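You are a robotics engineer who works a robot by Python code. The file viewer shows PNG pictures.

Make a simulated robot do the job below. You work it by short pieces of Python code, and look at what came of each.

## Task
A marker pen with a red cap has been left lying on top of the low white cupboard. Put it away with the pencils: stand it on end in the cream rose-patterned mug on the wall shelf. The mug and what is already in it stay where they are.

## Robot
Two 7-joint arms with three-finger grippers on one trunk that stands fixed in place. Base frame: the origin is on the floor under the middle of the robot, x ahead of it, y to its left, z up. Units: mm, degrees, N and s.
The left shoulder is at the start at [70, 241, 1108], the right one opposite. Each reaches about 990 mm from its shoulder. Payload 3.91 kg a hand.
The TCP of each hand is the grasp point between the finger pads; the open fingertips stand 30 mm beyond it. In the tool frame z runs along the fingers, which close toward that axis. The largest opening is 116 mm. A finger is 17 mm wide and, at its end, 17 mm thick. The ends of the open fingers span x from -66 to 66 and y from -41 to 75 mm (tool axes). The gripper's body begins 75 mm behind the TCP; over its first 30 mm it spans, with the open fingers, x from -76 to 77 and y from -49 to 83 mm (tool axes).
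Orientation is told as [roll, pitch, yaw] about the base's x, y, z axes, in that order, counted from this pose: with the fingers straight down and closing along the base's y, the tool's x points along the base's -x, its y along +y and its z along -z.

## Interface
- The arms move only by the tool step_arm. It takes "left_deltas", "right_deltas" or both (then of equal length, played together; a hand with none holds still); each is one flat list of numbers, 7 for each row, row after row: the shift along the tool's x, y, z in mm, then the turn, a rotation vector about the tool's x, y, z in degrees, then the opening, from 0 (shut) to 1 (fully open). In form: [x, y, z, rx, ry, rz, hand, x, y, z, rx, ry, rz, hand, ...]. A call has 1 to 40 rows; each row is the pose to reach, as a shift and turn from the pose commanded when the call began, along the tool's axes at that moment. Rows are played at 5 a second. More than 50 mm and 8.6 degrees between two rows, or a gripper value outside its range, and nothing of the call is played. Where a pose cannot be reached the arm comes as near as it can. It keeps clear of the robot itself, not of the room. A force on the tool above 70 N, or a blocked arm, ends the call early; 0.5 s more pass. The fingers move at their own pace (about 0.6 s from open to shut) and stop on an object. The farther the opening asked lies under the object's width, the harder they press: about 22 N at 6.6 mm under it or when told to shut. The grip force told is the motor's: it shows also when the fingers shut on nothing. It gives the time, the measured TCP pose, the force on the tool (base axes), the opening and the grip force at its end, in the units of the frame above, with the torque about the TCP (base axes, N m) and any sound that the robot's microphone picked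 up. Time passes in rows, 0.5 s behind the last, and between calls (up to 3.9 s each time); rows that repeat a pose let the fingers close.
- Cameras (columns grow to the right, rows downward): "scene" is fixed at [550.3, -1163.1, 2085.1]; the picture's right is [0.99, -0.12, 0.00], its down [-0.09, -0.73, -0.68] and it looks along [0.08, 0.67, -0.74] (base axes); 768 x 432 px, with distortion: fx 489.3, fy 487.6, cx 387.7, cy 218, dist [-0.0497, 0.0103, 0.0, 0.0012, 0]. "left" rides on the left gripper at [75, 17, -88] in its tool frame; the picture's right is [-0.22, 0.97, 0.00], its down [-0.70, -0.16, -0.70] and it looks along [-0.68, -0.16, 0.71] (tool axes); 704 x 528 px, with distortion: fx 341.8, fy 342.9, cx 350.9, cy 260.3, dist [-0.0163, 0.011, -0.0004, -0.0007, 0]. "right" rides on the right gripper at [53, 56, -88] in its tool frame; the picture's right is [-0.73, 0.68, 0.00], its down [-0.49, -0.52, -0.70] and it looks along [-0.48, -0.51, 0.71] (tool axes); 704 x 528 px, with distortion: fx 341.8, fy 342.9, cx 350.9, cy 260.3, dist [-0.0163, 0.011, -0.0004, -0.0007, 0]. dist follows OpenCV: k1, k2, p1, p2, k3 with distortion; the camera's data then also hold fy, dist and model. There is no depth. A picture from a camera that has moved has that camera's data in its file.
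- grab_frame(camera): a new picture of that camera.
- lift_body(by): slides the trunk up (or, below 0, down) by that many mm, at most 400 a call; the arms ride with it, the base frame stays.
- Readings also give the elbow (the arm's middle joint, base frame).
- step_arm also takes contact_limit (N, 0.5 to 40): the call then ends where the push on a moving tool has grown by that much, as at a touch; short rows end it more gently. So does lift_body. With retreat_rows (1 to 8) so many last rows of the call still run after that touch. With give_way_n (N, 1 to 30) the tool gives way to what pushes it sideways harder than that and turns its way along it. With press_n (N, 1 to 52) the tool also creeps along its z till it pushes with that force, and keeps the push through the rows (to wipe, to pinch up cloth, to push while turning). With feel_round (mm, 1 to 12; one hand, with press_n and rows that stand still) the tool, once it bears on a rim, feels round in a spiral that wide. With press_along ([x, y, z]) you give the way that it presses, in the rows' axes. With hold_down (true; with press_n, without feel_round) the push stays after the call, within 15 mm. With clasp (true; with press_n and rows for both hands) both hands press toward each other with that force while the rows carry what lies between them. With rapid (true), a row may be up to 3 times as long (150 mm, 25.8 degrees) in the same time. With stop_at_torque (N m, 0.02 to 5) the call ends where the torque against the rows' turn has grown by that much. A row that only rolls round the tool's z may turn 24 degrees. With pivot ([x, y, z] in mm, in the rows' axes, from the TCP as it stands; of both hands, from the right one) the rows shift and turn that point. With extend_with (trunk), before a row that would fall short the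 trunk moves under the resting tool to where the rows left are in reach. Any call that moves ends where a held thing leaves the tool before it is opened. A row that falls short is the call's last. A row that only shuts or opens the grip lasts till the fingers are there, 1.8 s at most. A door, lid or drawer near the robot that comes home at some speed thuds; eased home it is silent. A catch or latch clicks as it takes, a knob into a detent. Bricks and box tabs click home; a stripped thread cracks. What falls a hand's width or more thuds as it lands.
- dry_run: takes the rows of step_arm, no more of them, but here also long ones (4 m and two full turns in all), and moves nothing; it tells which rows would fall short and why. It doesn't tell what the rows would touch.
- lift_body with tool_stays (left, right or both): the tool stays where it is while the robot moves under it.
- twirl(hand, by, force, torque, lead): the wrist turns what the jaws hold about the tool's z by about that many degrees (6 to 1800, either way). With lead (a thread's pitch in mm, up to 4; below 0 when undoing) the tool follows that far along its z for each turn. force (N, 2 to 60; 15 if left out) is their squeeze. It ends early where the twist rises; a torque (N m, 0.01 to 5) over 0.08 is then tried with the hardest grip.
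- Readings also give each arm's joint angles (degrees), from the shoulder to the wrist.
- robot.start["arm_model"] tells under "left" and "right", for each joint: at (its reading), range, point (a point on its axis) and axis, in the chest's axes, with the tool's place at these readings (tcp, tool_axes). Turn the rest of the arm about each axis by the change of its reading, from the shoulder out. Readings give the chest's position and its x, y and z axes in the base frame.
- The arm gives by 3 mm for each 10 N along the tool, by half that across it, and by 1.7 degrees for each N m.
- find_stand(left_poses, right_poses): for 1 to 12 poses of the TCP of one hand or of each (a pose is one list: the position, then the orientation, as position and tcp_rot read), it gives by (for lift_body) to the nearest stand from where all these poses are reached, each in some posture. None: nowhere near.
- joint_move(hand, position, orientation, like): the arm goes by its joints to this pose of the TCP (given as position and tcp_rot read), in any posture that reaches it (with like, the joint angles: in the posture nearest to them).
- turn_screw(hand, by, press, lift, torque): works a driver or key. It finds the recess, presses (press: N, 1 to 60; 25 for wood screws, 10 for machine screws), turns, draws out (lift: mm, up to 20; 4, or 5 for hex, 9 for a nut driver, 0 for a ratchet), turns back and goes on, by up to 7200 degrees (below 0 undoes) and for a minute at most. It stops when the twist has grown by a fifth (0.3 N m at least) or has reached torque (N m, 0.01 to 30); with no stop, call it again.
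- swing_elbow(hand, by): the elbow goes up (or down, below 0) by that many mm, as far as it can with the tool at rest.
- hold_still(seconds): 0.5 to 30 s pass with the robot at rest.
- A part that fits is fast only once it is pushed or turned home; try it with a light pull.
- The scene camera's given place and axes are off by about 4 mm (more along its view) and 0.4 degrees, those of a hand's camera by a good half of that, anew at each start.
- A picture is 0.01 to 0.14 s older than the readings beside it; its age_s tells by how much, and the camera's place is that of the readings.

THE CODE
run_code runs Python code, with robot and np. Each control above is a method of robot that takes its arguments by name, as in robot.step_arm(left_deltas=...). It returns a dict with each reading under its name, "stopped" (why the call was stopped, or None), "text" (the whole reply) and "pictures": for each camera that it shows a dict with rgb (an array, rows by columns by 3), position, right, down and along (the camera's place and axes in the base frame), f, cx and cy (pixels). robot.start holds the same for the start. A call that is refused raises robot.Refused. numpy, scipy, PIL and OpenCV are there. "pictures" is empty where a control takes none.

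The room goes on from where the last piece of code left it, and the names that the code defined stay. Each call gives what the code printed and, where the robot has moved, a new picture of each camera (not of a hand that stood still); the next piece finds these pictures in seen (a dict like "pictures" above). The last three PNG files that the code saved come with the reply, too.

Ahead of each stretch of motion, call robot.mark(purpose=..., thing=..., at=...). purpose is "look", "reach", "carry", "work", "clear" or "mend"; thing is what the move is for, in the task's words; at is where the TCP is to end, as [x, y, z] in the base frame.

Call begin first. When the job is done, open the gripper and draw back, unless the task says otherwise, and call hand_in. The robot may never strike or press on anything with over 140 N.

Request:
begin()

```text
The code runs in /workdir/runs/start0.
time_s: 0.0
left_position: [513.5, -42.2, 1409.5]
left_tcp_rot: [0.1, 0.1, 0.0]
left_ft_force: [0.3, -0.4, -0.2]
left_torque: [0.0, 0.0, -0.03]
left_grip_width: 116.1
left_grasp_force: 0.0
left_joint angles: [156.6, -11.7, 36.9, 36.6, 66.3, -161.9, 107.7]
left_elbow: [237.5, 146.4, 1426.7]
right_position: [521.3, -486.0, 1351.2]
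right_tcp_rot: [0.0, -0.1, 0.0]
right_ft_force: [0.7, -0.5, 0.1]
right_torque: [-0.01, -0.05, 0.0]
right_grip_width: 116.2
right_grasp_force: 0.0
right_joint angles: [165.0, 7.1, -28.6, 59.6, 48.4, -130.4, 18.1]
right_elbow: [193.8, -305.0, 1452.8]
trunk travel left (down, up): [-645.0, 195.0]
chest position: [4.1, -2.1, 1109.0]
chest axes: [[1.0, -0.0002, -0.0033], [0.0002, 1.0, 0.0016], [0.0033, -0.0016, 1.0]]
at 0 s; pictures: scene, right, left
```

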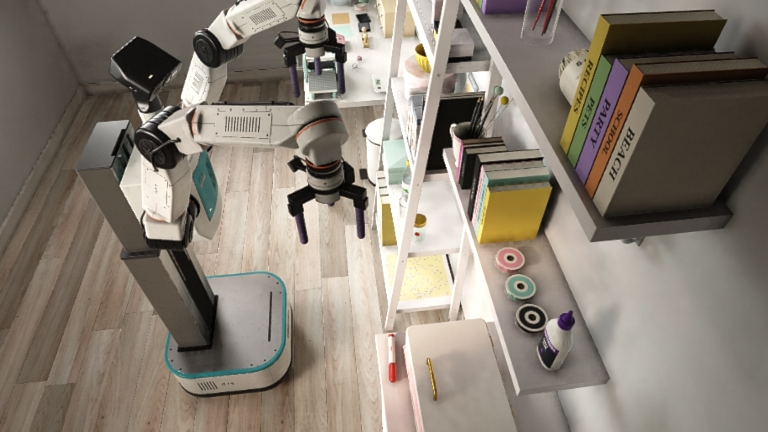

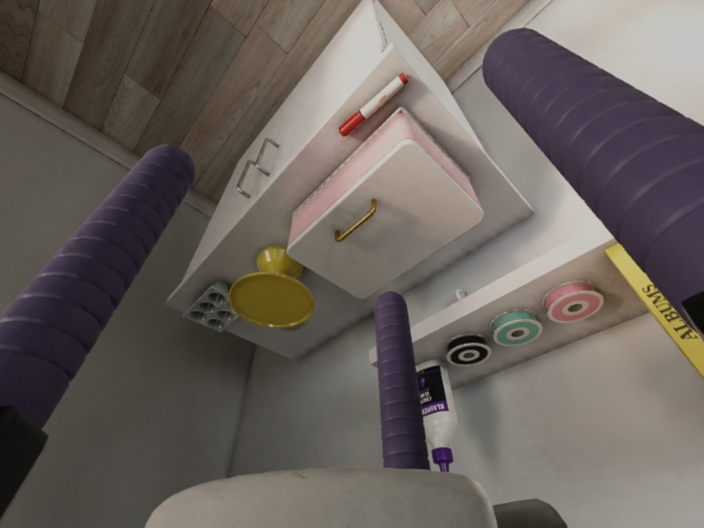

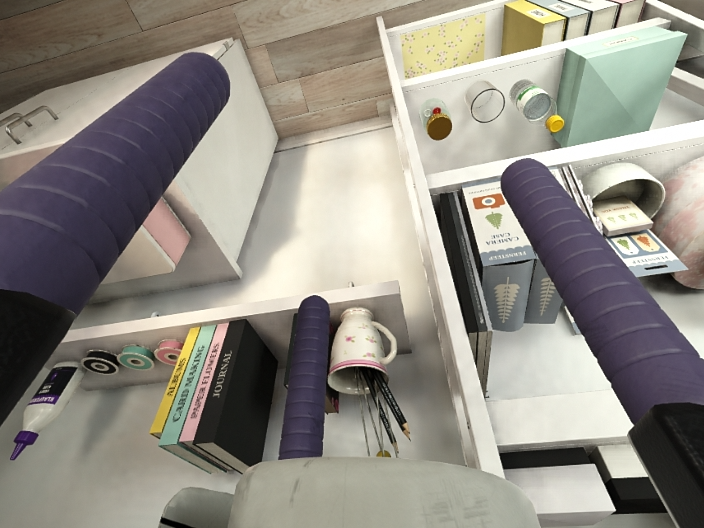

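```python
import numpy as np, cv2
from PIL import Image
S=robot.start
print(S.keys())
for k,p in S['pictures'].items():
    print(k,{a:(b if a!='rgb' else b.shape) for a,b in p.items()})
print(S['arm_model'])
P0=S['pictures']
def crop(p,box,name,s=4):
    im=Image.fromarray(p['rgb']).crop(box)
    im=im.resize((im.width*s,im.height*s),Image.BICUBIC); im.save(name)
crop(P0['scene'],(400,50,580,230),'a.png',6)
crop(P0['left'],(270,270,470,470),'b.png',5)
crop(P0['right'],(300,30,500,180),'c.png',5)
```

```text
dict_keys(['stopped', 'text', 'time_s', 'left_position', 'left_tcp_rot', 'left_ft_force', 'left_torque', 'left_grip_width', 'left_grasp_force', 'left_joint angles', 'left_elbow', 'right_position', 'right_tcp_rot', 'right_ft_force', 'right_torque', 'right_grip_width', 'right_grasp_force', 'right_joint angles', 'right_elbow', 'trunk travel left (down, up)', 'chest position', 'chest axes', 'pictures', 'arm_model'])
scene {'position': array([  550.3, -1163.1,  2085.1]), 'right': array([ 0.9924, -0.1233,  0.    ]), 'down': array([-0.0907, -0.7302, -0.6772]), 'along': array([ 0.0835,  0.6721, -0.7358]), 'f': 489.3, 'cx': 387.7, 'cy': 218.0, 'fy': 487.6, 'dist': array([-0.0497,  0.0103,  0.    ,  0.0012,  0.    ]), 'model': 'radial', 'age_s': 0.099, 'rgb': (432, 768, 3)}
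right {'position': array([ 469.2, -429.4, 1438.4]), 'right': array([7.329e-01, 6.803e-01, 3.000e-04]), 'down': array([ 0.4866, -0.5244,  0.6987]), 'along': array([ 0.4755, -0.5119, -0.7154]), 'f': 341.8, 'cx': 350.9, 'cy': 260.3, 'fy': 342.9, 'dist': array([-0.0163,  0.011 , -0.0004, -0.0007,  0.    ]), 'model': 'radial', 'age_s': 0.033, 'rgb': (528, 704, 3)}
left {'position': array([ 436.6,  -26.8, 1496.4]), 'right': array([0.2245, 0.9745, 0.0012]), 'down': array([ 0.697 , -0.1614,  0.6987]), 'along': array([ 0.6811, -0.1561, -0.7154]), 'f': 341.8, 'cx': 350.9, 'cy': 260.3, 'fy': 342.9, 'dist': array([-0.0163,  0.011 , -0.0004, -0.0007,  0.    ]), 'model': 'radial', 'age_s': 0.039, 'rgb': (528, 704, 3)}
{'left': {'at': [156.56, -11.66, 36.91, 36.6, 66.34, -161.87, 107.65], 'range': [[-66.0, 170.0], [-23.0, 147.0], [-147.0, 147.0], [2.0, 144.0], [-164.0, 164.0], [-164.0, 164.0], [-172.0, 172.0]], 'point': [[66.3, 166.8, 0.3], [66.3, 242.7, 0.2], [109.2, 220.4, 100.2], [231.7, 149.3, 319.5], [311.1, 96.9, 406.5], [501.9, -38.9, 530.7], [502.3, -39.1, 475.7]], 'axis': [[0.0, -1.0, 0.0016], [-0.9188, 0.0006, 0.3948], [-0.3866, 0.2007, -0.9001], [0.6156, 0.7829, -0.0898], [-0.7198, 0.5122, -0.4685], [-0.8284, 0.2641, 0.494], [-0.0068, 0.0022, 1.0]], 'slides': [False, False, False, False, False, False, False], 'tcp': [503.5, -39.4, 305.7], 'tool_axes': [[-1.0, 0.0006, -0.0068], [0.0006, 1.0, -0.0022], [0.0068, -0.0022, -1.0]]}, 'right': {'at': [165.04, 7.14, -28.65, 59.64, 48.4, -130.42, 18.08], 'range': [[-66.0, 170.0], [-23.0, 147.0], [-147.0, 147.0], [2.0, 144.0], [-164.0, 164.0], [-164.0, 164.0], [-172.0, 172.0]], 'point': [[66.3, -163.3, 0.9], [66.3, -239.2, 1.0], [94.4, -252.9, 107.5], [187.0, -300.2, 347.0], [286.0, -354.8, 408.9], [510.6, -480.2, 473.3], [511.0, -480.4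, 418.3]], 'axis': [[0.0, -1.0, 0.0016], [0.967, -0.0004, -0.2549], [0.2529, -0.1228, 0.9597], [0.4914, 0.8707, -0.018], [0.8469, -0.473, 0.243], [0.2726, -0.8244, -0.4961], [0.0068, -0.0027, -1.0]], 'slides': [False, False, False, False, False, False, False], 'tcp': [512.1, -480.8, 248.3], 'tool_axes': [[-1.0, -0.0006, -0.0068], [-0.0006, 1.0, -0.0027], [0.0068, -0.0027, -1.0]]}}
at 0 s; pictures: a.png, b.png, c.png
```

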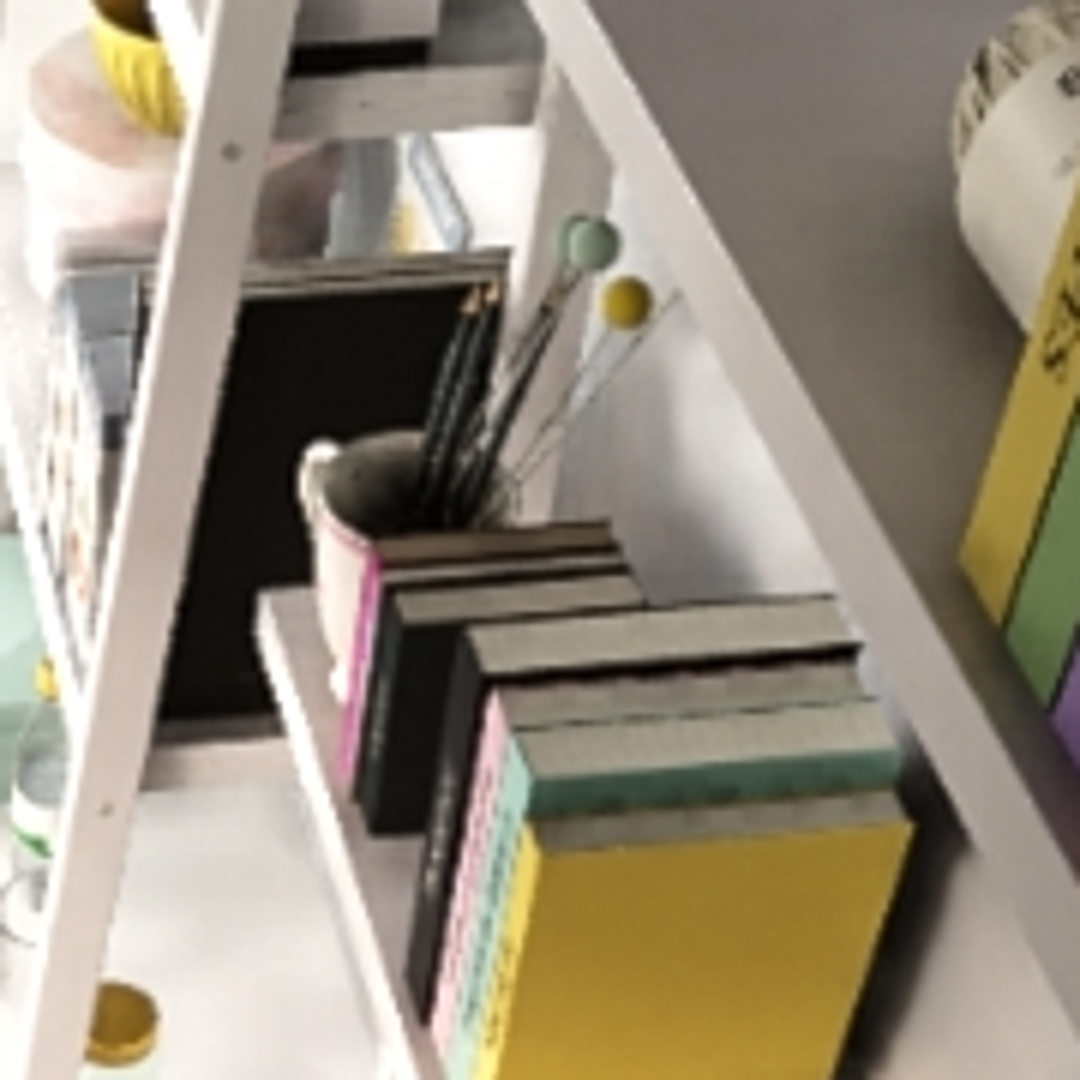

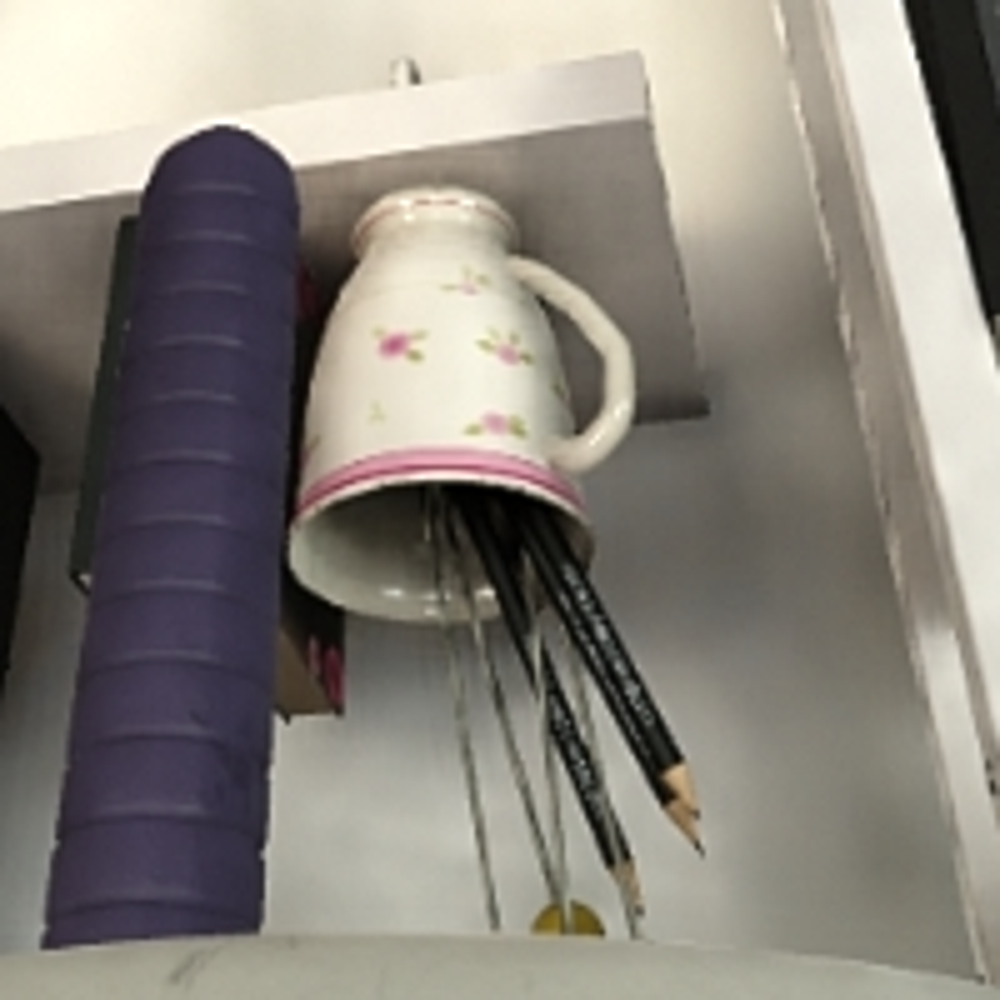

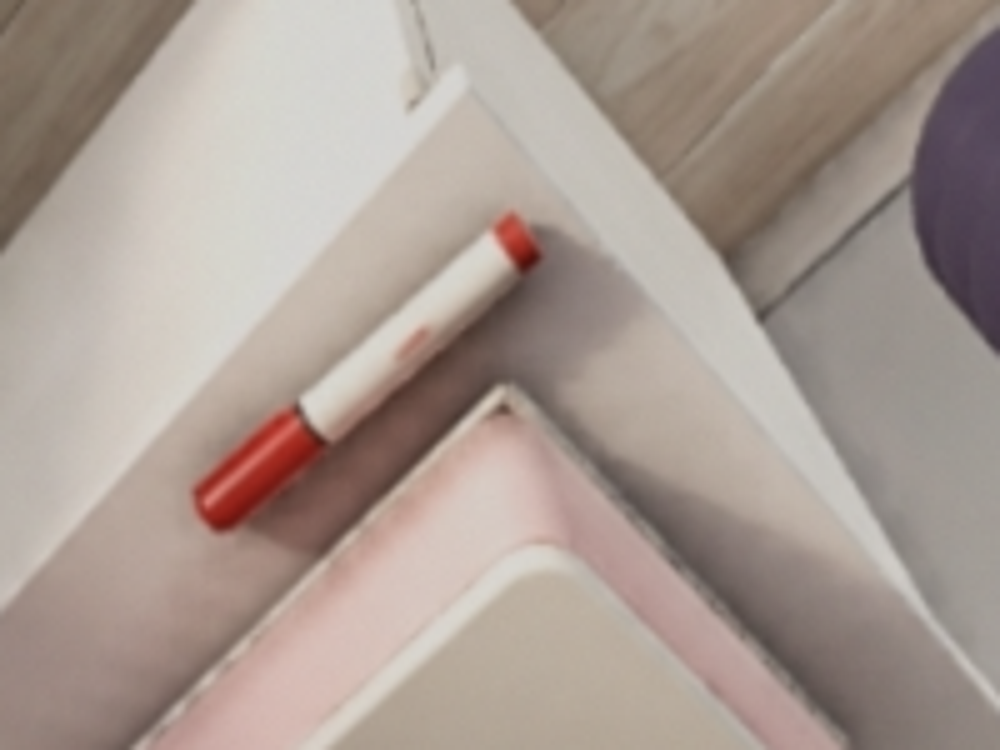

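```python
crop(P0['scene'],(360,305,520,432),'a.png',7)
crop(P0['right'],(150,20,650,400),'b.png',2)
crop(P0['scene'],(340,0,768,432),'c.png',3)
```

```text
at 0 s; pictures: a.png, b.png, c.png
```

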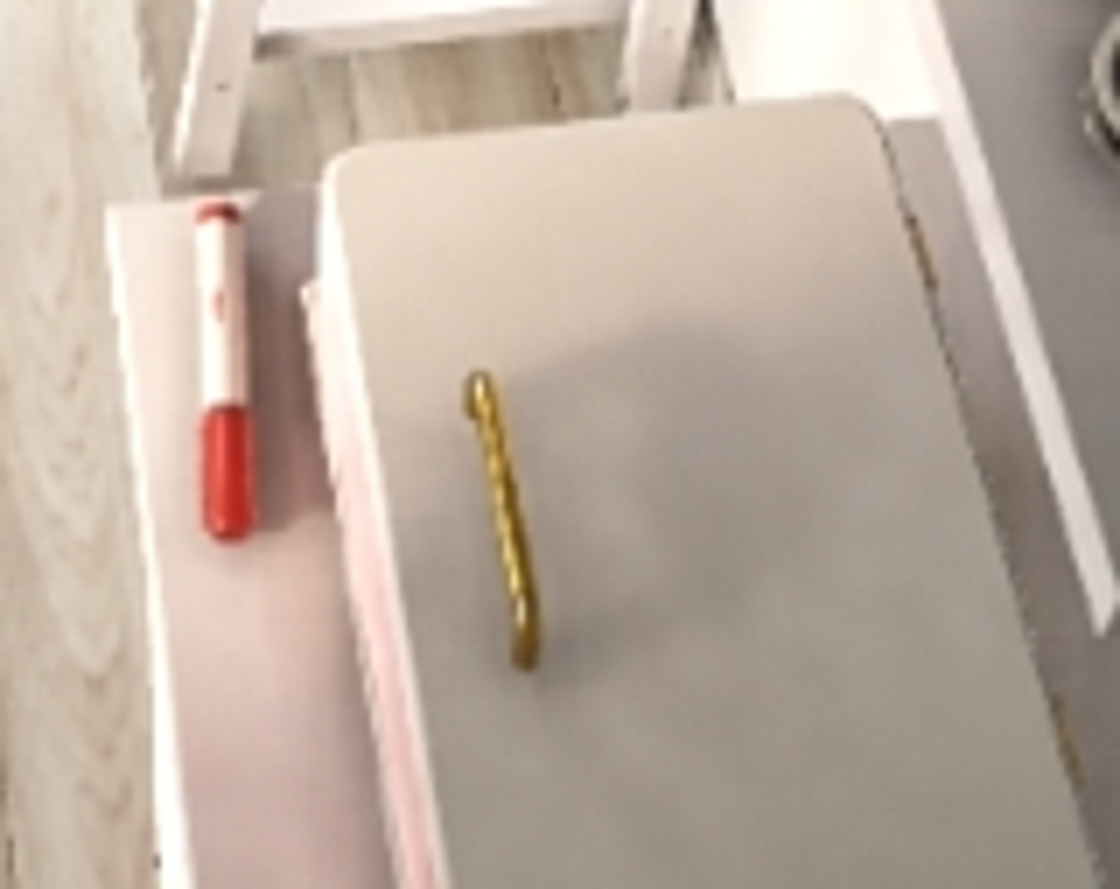

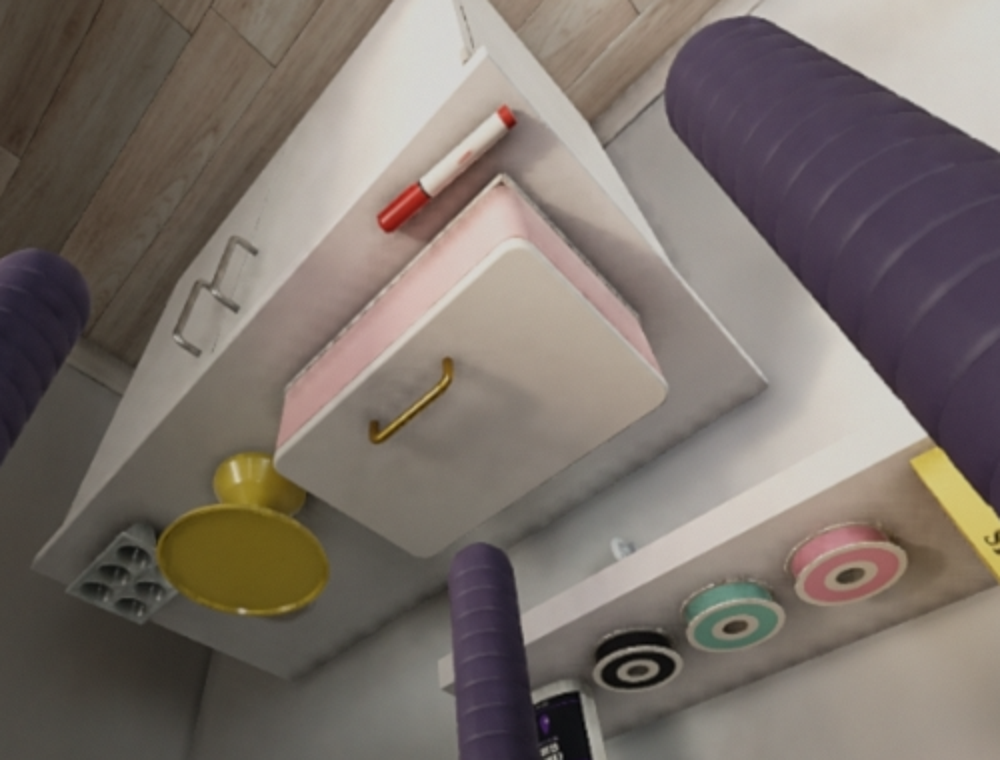

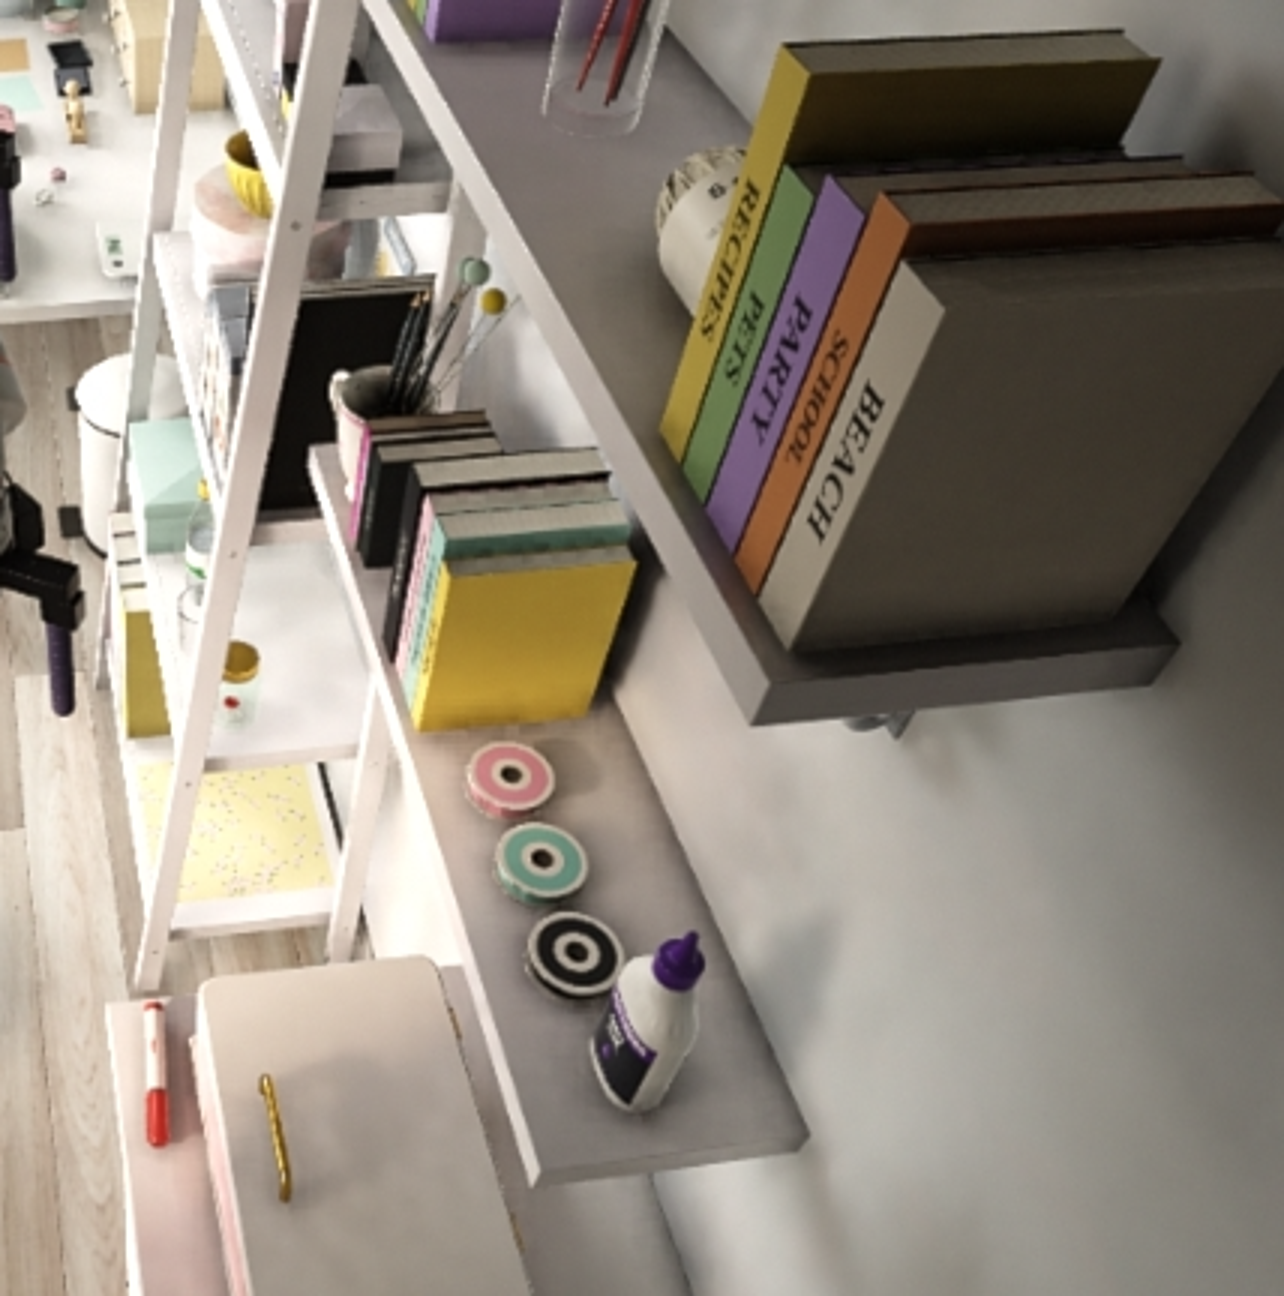

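```python
from scipy.spatial.transform import Rotation as Ro
np.set_printoptions(precision=1,suppress=True,linewidth=160)
def K(p): return np.array([[p['f'],0,p['cx']],[0,p['fy'],p['cy']],[0,0,1]])
def Rc(p): return np.array([p['right'],p['down'],p['along']])
def ray(p,uv):
    n=cv2.undistortPoints(np.array([[uv]],float),K(p),np.array(p['dist']))[0,0]
    d=Rc(p).T@np.array([n[0],n[1],1]); return np.array(p['position']),d/np.linalg.norm(d)
def proj(p,X):
    X=np.atleast_2d(np.array(X,float)); c=(X-p['position'])@Rc(p).T
    return cv2.projectPoints(c,np.zeros(3),np.zeros(3),K(p),np.array(p['dist']))[0][:,0]
def tri(*obs):
    A=np.zeros((3,3));b=np.zeros(3);rs=[ray(p,uv) for p,uv in obs]
    for o,d in rs:
        M=np.eye(3)-np.outer(d,d);A+=M;b+=M@o
    X=np.linalg.solve(A,b)
    return X,[round(float(np.linalg.norm(np.cross(X-o,d))),1) for o,d in rs]
def onp(p,uv,ax,v):
    o,d=ray(p,uv); return o+d*(v-o[ax])/d[ax]
def c(box,s,u,v): return (box[0]+(u+.5)/s-.5,box[1]+(v+.5)/s-.5)
sc,ri,le=P0['scene'],P0['right'],P0['left']
sA=lambda u,v:(sc,c((360,305),7,u,v))
sB=lambda u,v:(sc,c((400,50),6,u,v))
sC=lambda u,v:(sc,c((340,0),3,u,v))
rA=lambda u,v:(ri,c((300,30),5,u,v))
rB=lambda u,v:(ri,c((150,20),2,u,v))
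lA=lambda u,v:(le,c((270,270),5,u,v))
print('marker tail',tri(sA(218,208),rA(527,235)))
print('marker cap joint',tri(sA(226,412),rA(313,422)))
print('marker cap end',tri(sA(230,538),rA(205,512)))
print('cupb corner',tri(sA(118,207),rA(470,88)))
print('bin base corner',tri(sA(305,287),rA(503,385)))
print('bin lid corner',tri(sA(340,160),rA(538,565)))
print('bin lid corner back',tri(sA(865,100),rB(668,390)))
print('handle 1',tri(sA(478,378),rB(449,380)))
print('handle 2',tri(sA(526,620),rB(376,440)))
print('pink roll',tri(sC(511,773),rB(850,575)), tri(sC(511,773),(le,(169,355))))
print('green roll',tri(sC(541,858),rB(735,626),(le,(134,360))))
print('black roll',tri(sC(575,952),rB(637,670),(le,(99,365))))
print('shelf left front top corner',tri(sB(272,592),lA(648,117)))
print('shelf right front top corner',tri(sC(540,1172),rB(443,688)))
print('pencil tip',tri(sB(478,283),lA(700,820)),tri(sB(495,280),lA(703,855)))
print('yellow ball',tri(sB(627,301),lA(567,932)))
print('handle top',tri(sB(320,450),lA(590,455)))
```

```text
marker tail (array([ 641.4, -492.4,  872.3]), [0.7, 0.7])
marker cap joint (array([ 633.4, -577.8,  870. ]), [0.7, 0.7])
marker cap end (array([ 628.7, -626. ,  865.9]), [0.6, 0.6])
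cupb corner (array([ 602.8, -479.2,  858.2]), [0.6, 0.6])
bin base corner (array([ 671.2, -527.9,  866.9]), [0.5, 0.5])
bin lid corner (array([ 679.5, -535.3,  974.2]), [1.8, 1.8])
bin lid corner back (array([ 878.5, -531.6,  966.7]), [2.5, 2.5])
handle 1 (array([ 712.5, -637.8,  999. ]), [0.3, 0.3])
handle 2 (array([ 712.6, -724. ,  998. ]), [0.2, 0.2])
pink roll (array([ 926.6, -488.2, 1164.8]), [2.5, 2.5]) (array([ 924.4, -488.2, 1163.7]), [4.6, 4.6])
green roll (array([ 926., -569., 1162.]), [3.1, 1.9, 2.7])
black roll (array([ 927. , -650.9, 1161.1]), [2.2, 2.5, 2.1])
shelf left front top corner (array([ 861.5,  -44.2, 1145.3]), [2.1, 2.1])
shelf right front top corner (array([ 859.7, -798.5, 1142.9]), [0.0, 0.0])
pencil tip (array([ 938.7,  -58.4, 1329.8]), [2.0, 2.0]) (array([ 946.2,  -60.2, 1334.4]), [0.1, 0.1])
yellow ball (array([ 992.4, -103.3, 1342.3]), [4.9, 4.9])
handle top (array([ 869.6,  -73.2, 1254.4]), [1.0, 1.0])
at 0 s; pictures: none, as the robot has not moved
```

```python
from scipy.optimize import least_squares
obs=[lA(289,545),lA(325,500),lA(420,474),lA(500,482),lA(570,513),lA(594,552),lA(480,621),lA(400,621),lA(330,602),lA(298,577),
     sB(311,485),sB(350,441),sB(390,430),sB(418,430),sB(335,525),sB(370,543),sB(522,505),sB(505,468)]
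def res(q):
    return [np.linalg.norm(onp(p,uv,2,q[2])[:2]-q[:2])-q[3] for p,uv in obs]
r=least_squares(res,[915,-110,1260,45]);print(r.x,r.fun)
for uv in [lA(352,240),lA(435,187),lA(519,235)]:print(onp(*uv,2,1148))
print('upper shelf',[onp(*sC(*u),0,860) for u in [(770,685),(752,722),(365,0),(385,0),(520,297),(540,270)]])
print('upper shelf back', onp(*sC(1180,642),1,-798),onp(*sC(1152,682),1,-798),onp(*sC(770,685),1,-798))
print('lower back', onp(*sC(808,1133),2,1144))
print('small books', [onp(*sB(*u),2,1144) for u in [(368,835),(340,785)]],[onp(*sB(*u),0,876) for u in [(375,543),(402,625),(468,630),(482,675),(540,853)]])
print('ladder front post', tri(sC(231,553),(le,(412,167))))
print('book corner', tri(sB(402,625),lA(72,580)), tri(sB(608,521),lA(343,714)))
```

```text
[ 902.2 -120.4 1262.7   46.4] [ 1.3  3.2  3.3 -0.3 -3.9 -4.7 -3.5 -2.1 -0.2  0.4 -0.1  0.8  2.7  3.2 -2.3 -3.7  3.   2.6]
[ 896.7 -151.4 1148. ]
[ 874.7 -117.7 1148. ]
[ 906.8  -95.5 1148. ]
upper shelf [array([ 860. , -794.8, 1627.9]), array([ 860. , -794.5, 1603.4]), array([ 860. ,  -55.9, 1601.9]), array([ 860. , -110.2, 1624.8]), array([ 860. , -460. , 1597.1]), array([ 860. , -479. , 1627.6])]
upper shelf back [1045.  -798.  1633.5] [1046.  -798.  1607.3] [ 857.3 -798.  1631.9]
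lower back [1048.4 -796.8 1144. ]
small books [array([ 871.9, -218.8, 1144. ]), array([ 866.4, -184. , 1144. ])] [array([ 876. , -156.1, 1264.9]), array([ 876. , -209.6, 1261.7]), array([ 876. , -290.6, 1326.3]), array([ 876. , -314.6, 1323.2]), array([ 876. , -406.9, 1314. ])]
ladder front post (array([783.2,  17.4, 936.4]), [16.3, 16.3])
book corner (array([ 870.8, -224. , 1273.5]), [0.7, 0.7]) (array([ 976.1, -170.5, 1276.5]), [2.2, 2.2])
at 0 s; pictures: none, as the robot has not moved
```

```python
crop(le,(140,0,704,528),'a.png',2)
crop(sc,(180,0,420,260),'b.png',4)
```

```text
at 0 s; pictures: a.png, b.png
```

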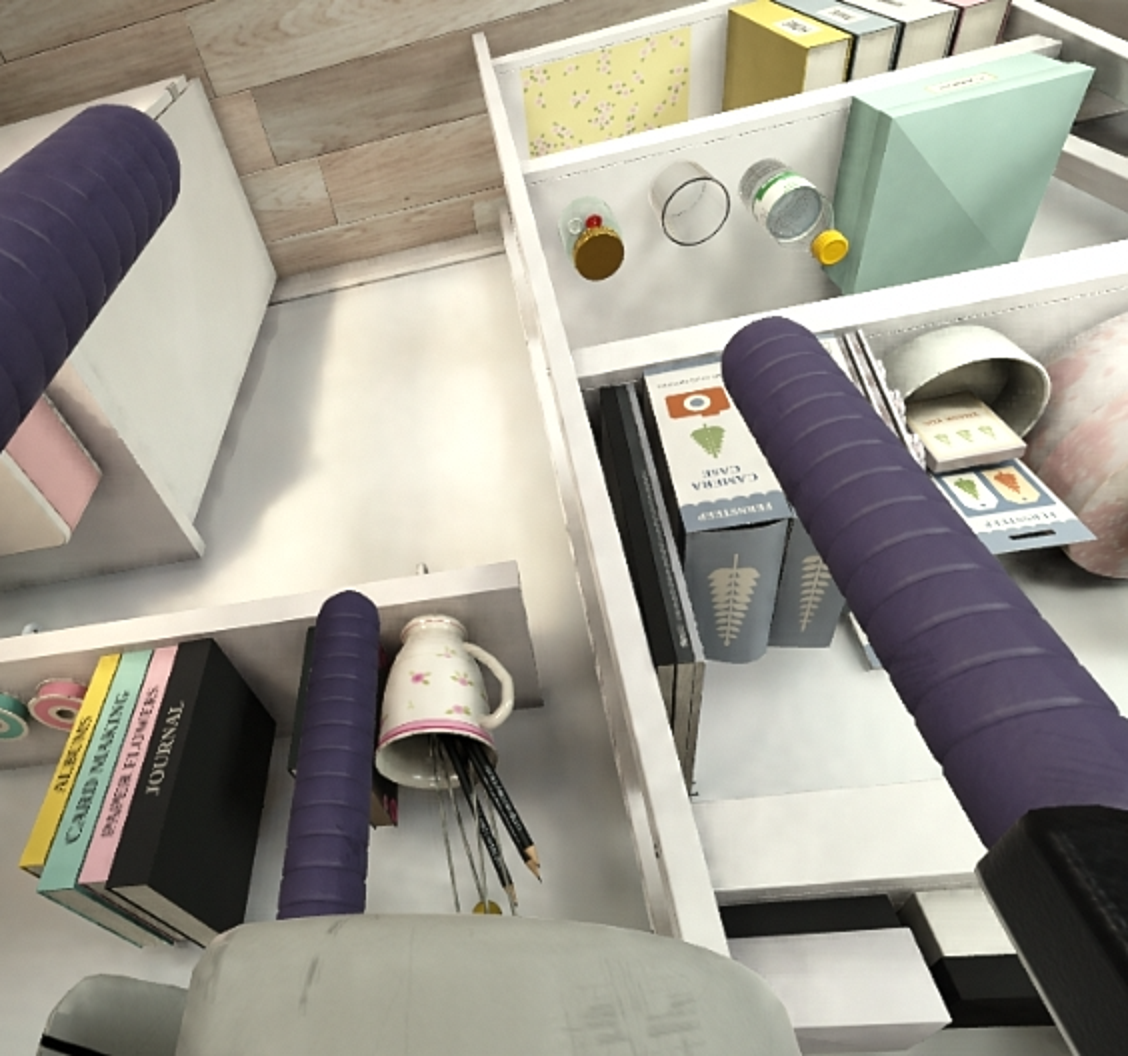

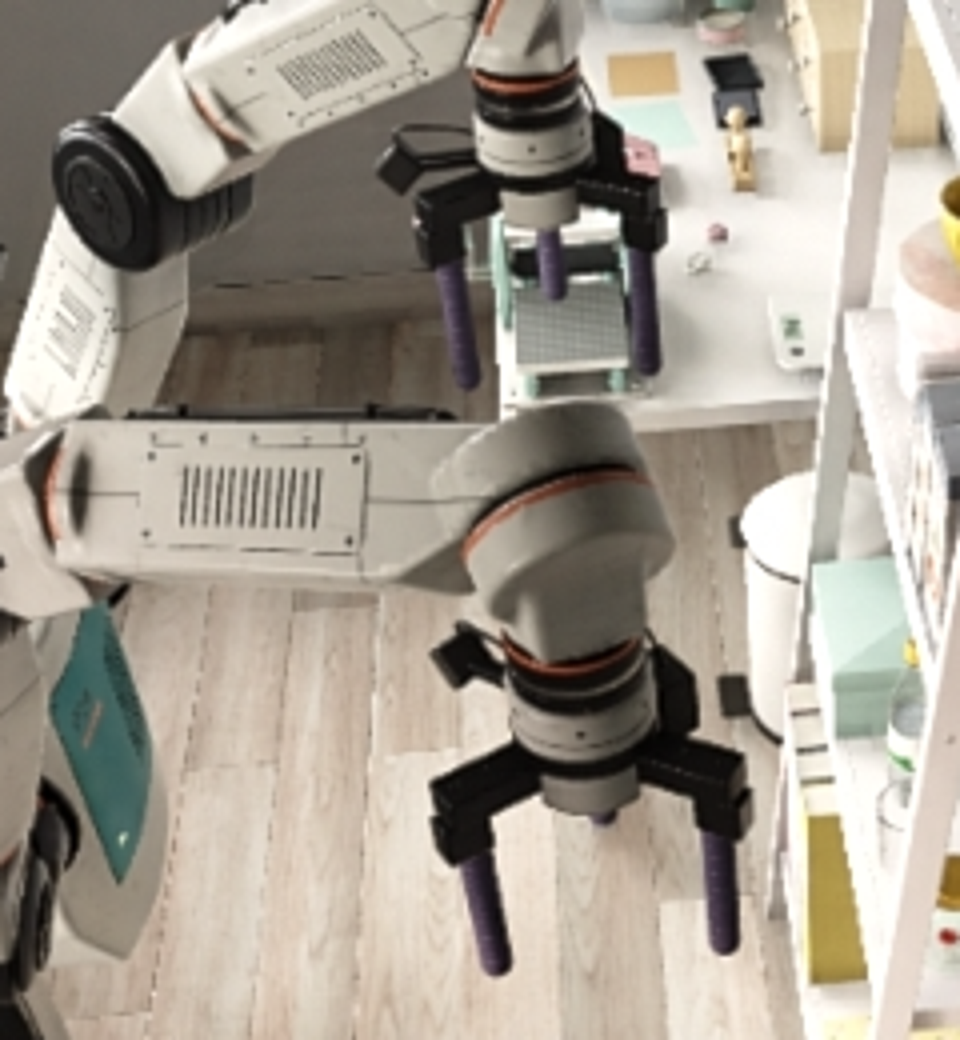

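```python
R0=np.diag([-1.,1,-1])
def Rt(rpy): return Ro.from_euler('xyz',rpy,degrees=True).as_matrix()@R0
def rpy(R): return Ro.from_matrix(R@R0.T).as_euler('xyz',degrees=True)
from PIL import ImageDraw
def over(p,box,s,name,lines=(),pts=()):
    im=Image.fromarray(p['rgb']).crop(box); im=im.resize((im.width*s,im.height*s),Image.BICUBIC); d=ImageDraw.Draw(im)
    f=lambda X:[tuple(q) for q in (proj(p,X)-np.array(box[:2])+.5)*s-.5]
    for L,col in lines: d.line(f(L),fill=col,width=1)
    for X,col in pts:
        for u,v in f(X): d.ellipse((u-3,v-3,u+3,v+3),outline=col)
    im.save(name)
pr=np.array(S['right_position']);Rr=Rt(S['right_tcp_rot'])
pts=[]
for a in (90,210,330):
    e=np.array([np.cos(np.radians(a)),np.sin(np.radians(a)),0])
    pts.append(([pr+Rr@(e*66.5+[0,0,z]) for z in (30,0,-30,-45,-60)],'lime'))
    pts.append(([pr+Rr@(e*r_+[0,0,z]) for z in (-75,-90,-105) for r_ in (66.5,83)],'red'))
over(sc,(275,140,385,255),10,'a.png',pts=pts)
over(ri,(0,0,704,528),2,'b.png',pts=pts)
pl=np.array(S['left_position']);Rl=Rt(S['left_tcp_rot'])
pts=[]
for a in (90,210,330):
    e=np.array([np.cos(np.radians(a)),np.sin(np.radians(a)),0])
    pts.append(([pl+Rl@(e*66.5+[0,0,z]) for z in (30,0,-30,-45,-60)],'lime'))
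    pts.append(([pl+Rl@(e*r_+[0,0,z]) for z in (-75,-90,-105) for r_ in (66.5,83)],'red'))
over(sc,(265,10,365,110),10,'c.png',pts=pts)
```

```text
at 0 s; pictures: a.png, b.png, c.png
```

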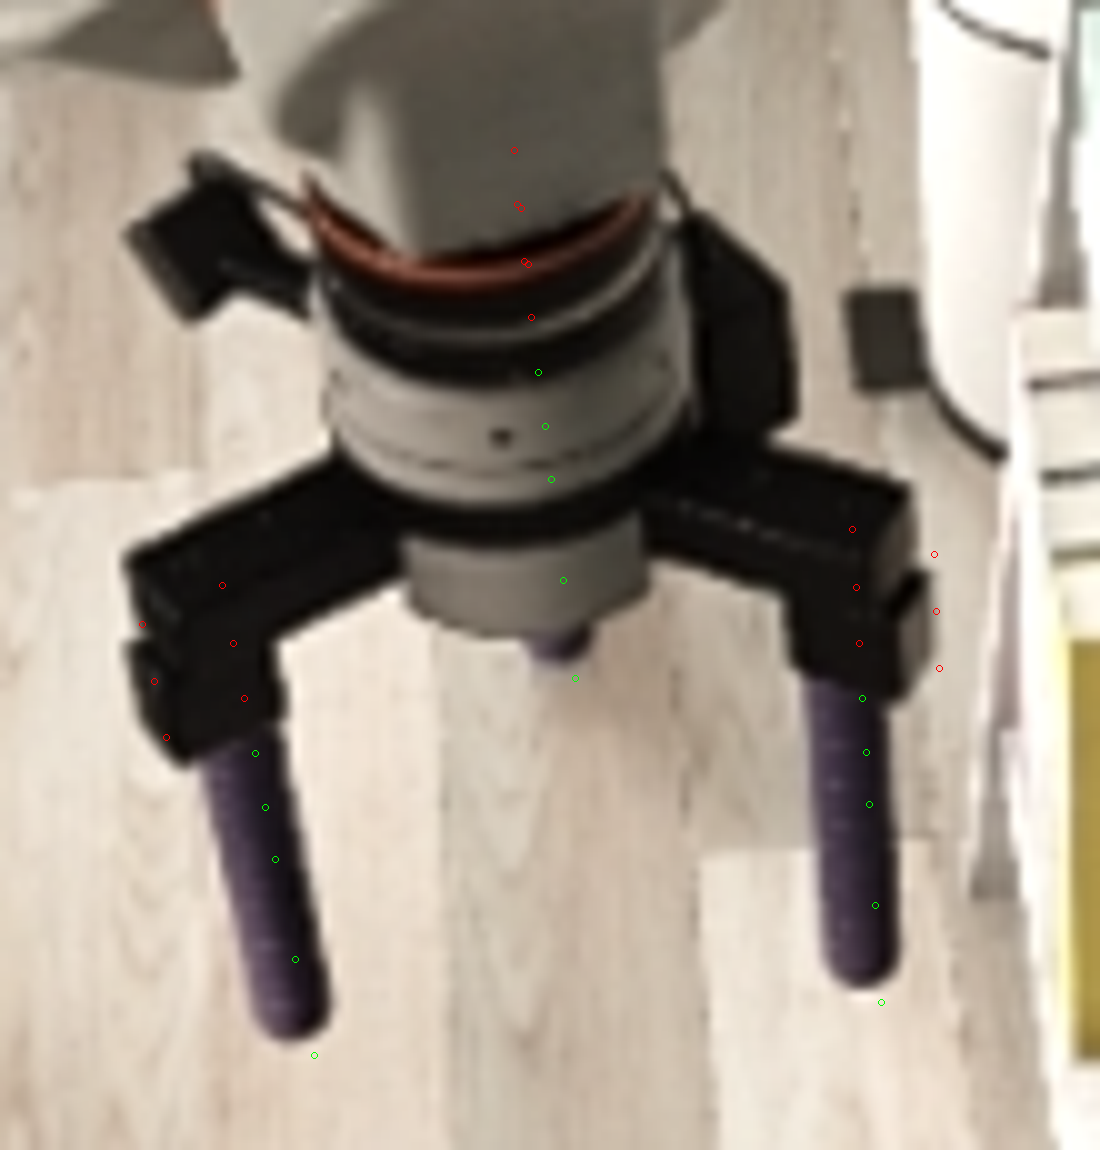

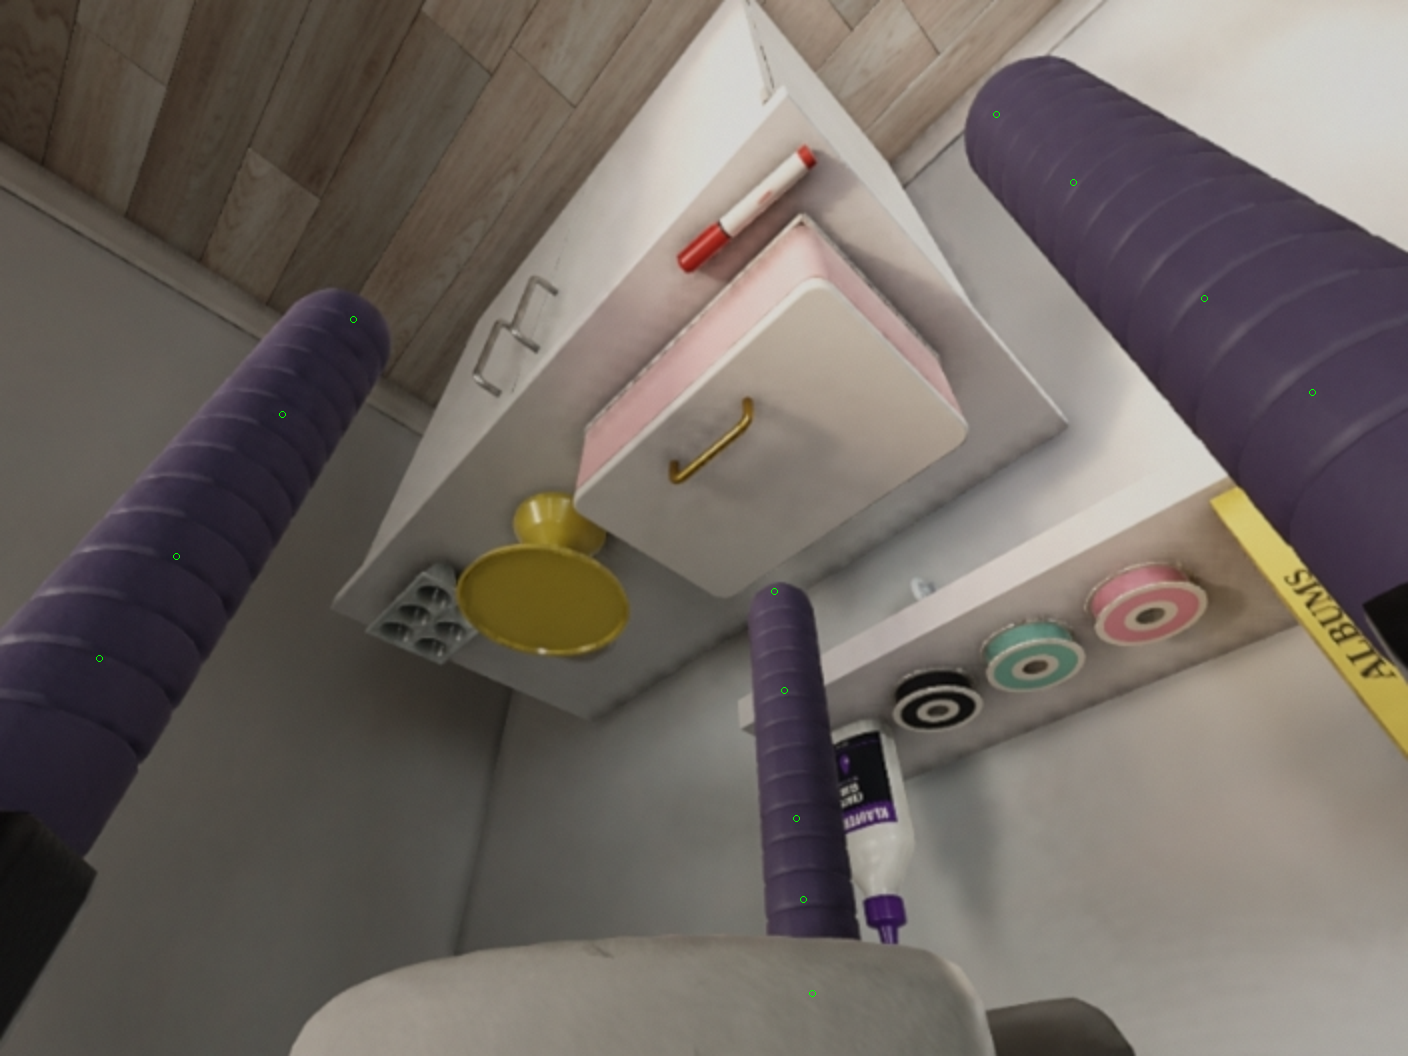

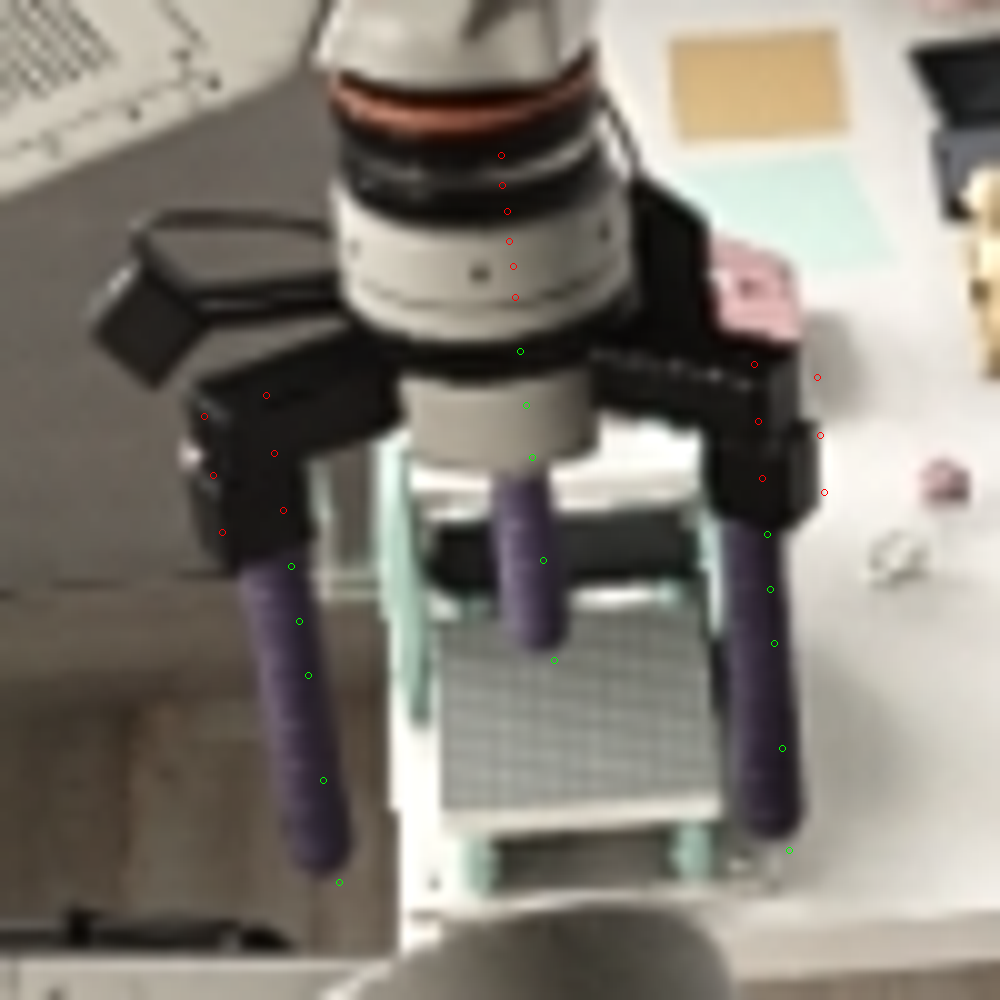

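```python
from scipy.spatial.transform import Slerp
def rowsfrom(p0,R0_,poses):
    out=[]
    for p,R,g in poses:
        out+=list(R0_.T@(np.array(p)-p0))+list(Ro.from_matrix(R0_.T@R).as_rotvec(degrees=True))+[g]
    return [float(x) for x in out]
def frame(x,z):
    z=np.array(z,float);z/=np.linalg.norm(z);x=np.array(x,float);x-=z*(x@z);x/=np.linalg.norm(x)
    return np.array([x,np.cross(z,x),z]).T
def sl(Ra,Rb,t): return Ra@Ro.from_rotvec(t*Ro.from_matrix(Ra.T@Rb).as_rotvec()).as_matrix()
md=np.array([628.7-641.4,-626+492.4,0]);md/=np.linalg.norm(md)
def Rgrasp(md,tilt):
    n=np.cross([0,0,1],md) # toward the bin
    return frame(md,n*np.sin(np.radians(tilt))+np.array([0,0,-1])*np.cos(np.radians(tilt)))
Rg=Rgrasp(md,5);print(Rg,rpy(Rg))
for yaw in (0,15,30):
    Rp=frame([0,0,1],[np.cos(np.radians(yaw)),np.sin(np.radians(yaw)),0])
    poses=[([570,-550,1190],sl(Rr,Rg,.5),.7),([620,-596,1030],Rg,.45),([635,-596,890],Rg,.45),([620,-596,1030],Rg,0),
       ([630,-500,1150],sl(Rg,Rp,.25),0),([660,-390,1270],sl(Rg,Rp,.5),0),([700,-270,1360],sl(Rg,Rp,.75),0),([770,-170,1400],Rp,0),([870,-125,1400],Rp,0),([870,-125,1305],Rp,0),([760,-150,1320],Rp,0)]
    r=robot.dry_run(right_deltas=rowsfrom(pr,Rr,poses));print(yaw,r['text'])
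```

```text
[[-0.1 -1.   0.1]
 [-1.   0.1 -0. ]
 [-0.  -0.1 -1. ]] [-5.   0.  84.6]
0 every row is in reach
15 right hand would fall short: row 8 (row 8: the arm would meet the other arm; short by 103.0 mm and 266.0 degrees; another posture of the arm reaches the last pose; with extend_with the robot looks for a place from which the rows are in reach)
30 right hand would fall short: row 8, 9, 10, 11 (row 8: the arm is stretched; short by 82.0 mm and 209.0 degrees; another posture of the arm reaches the last pose; with extend_with the robot looks for a place from which the rows are in reach)
at 0 s; pictures: scene
```

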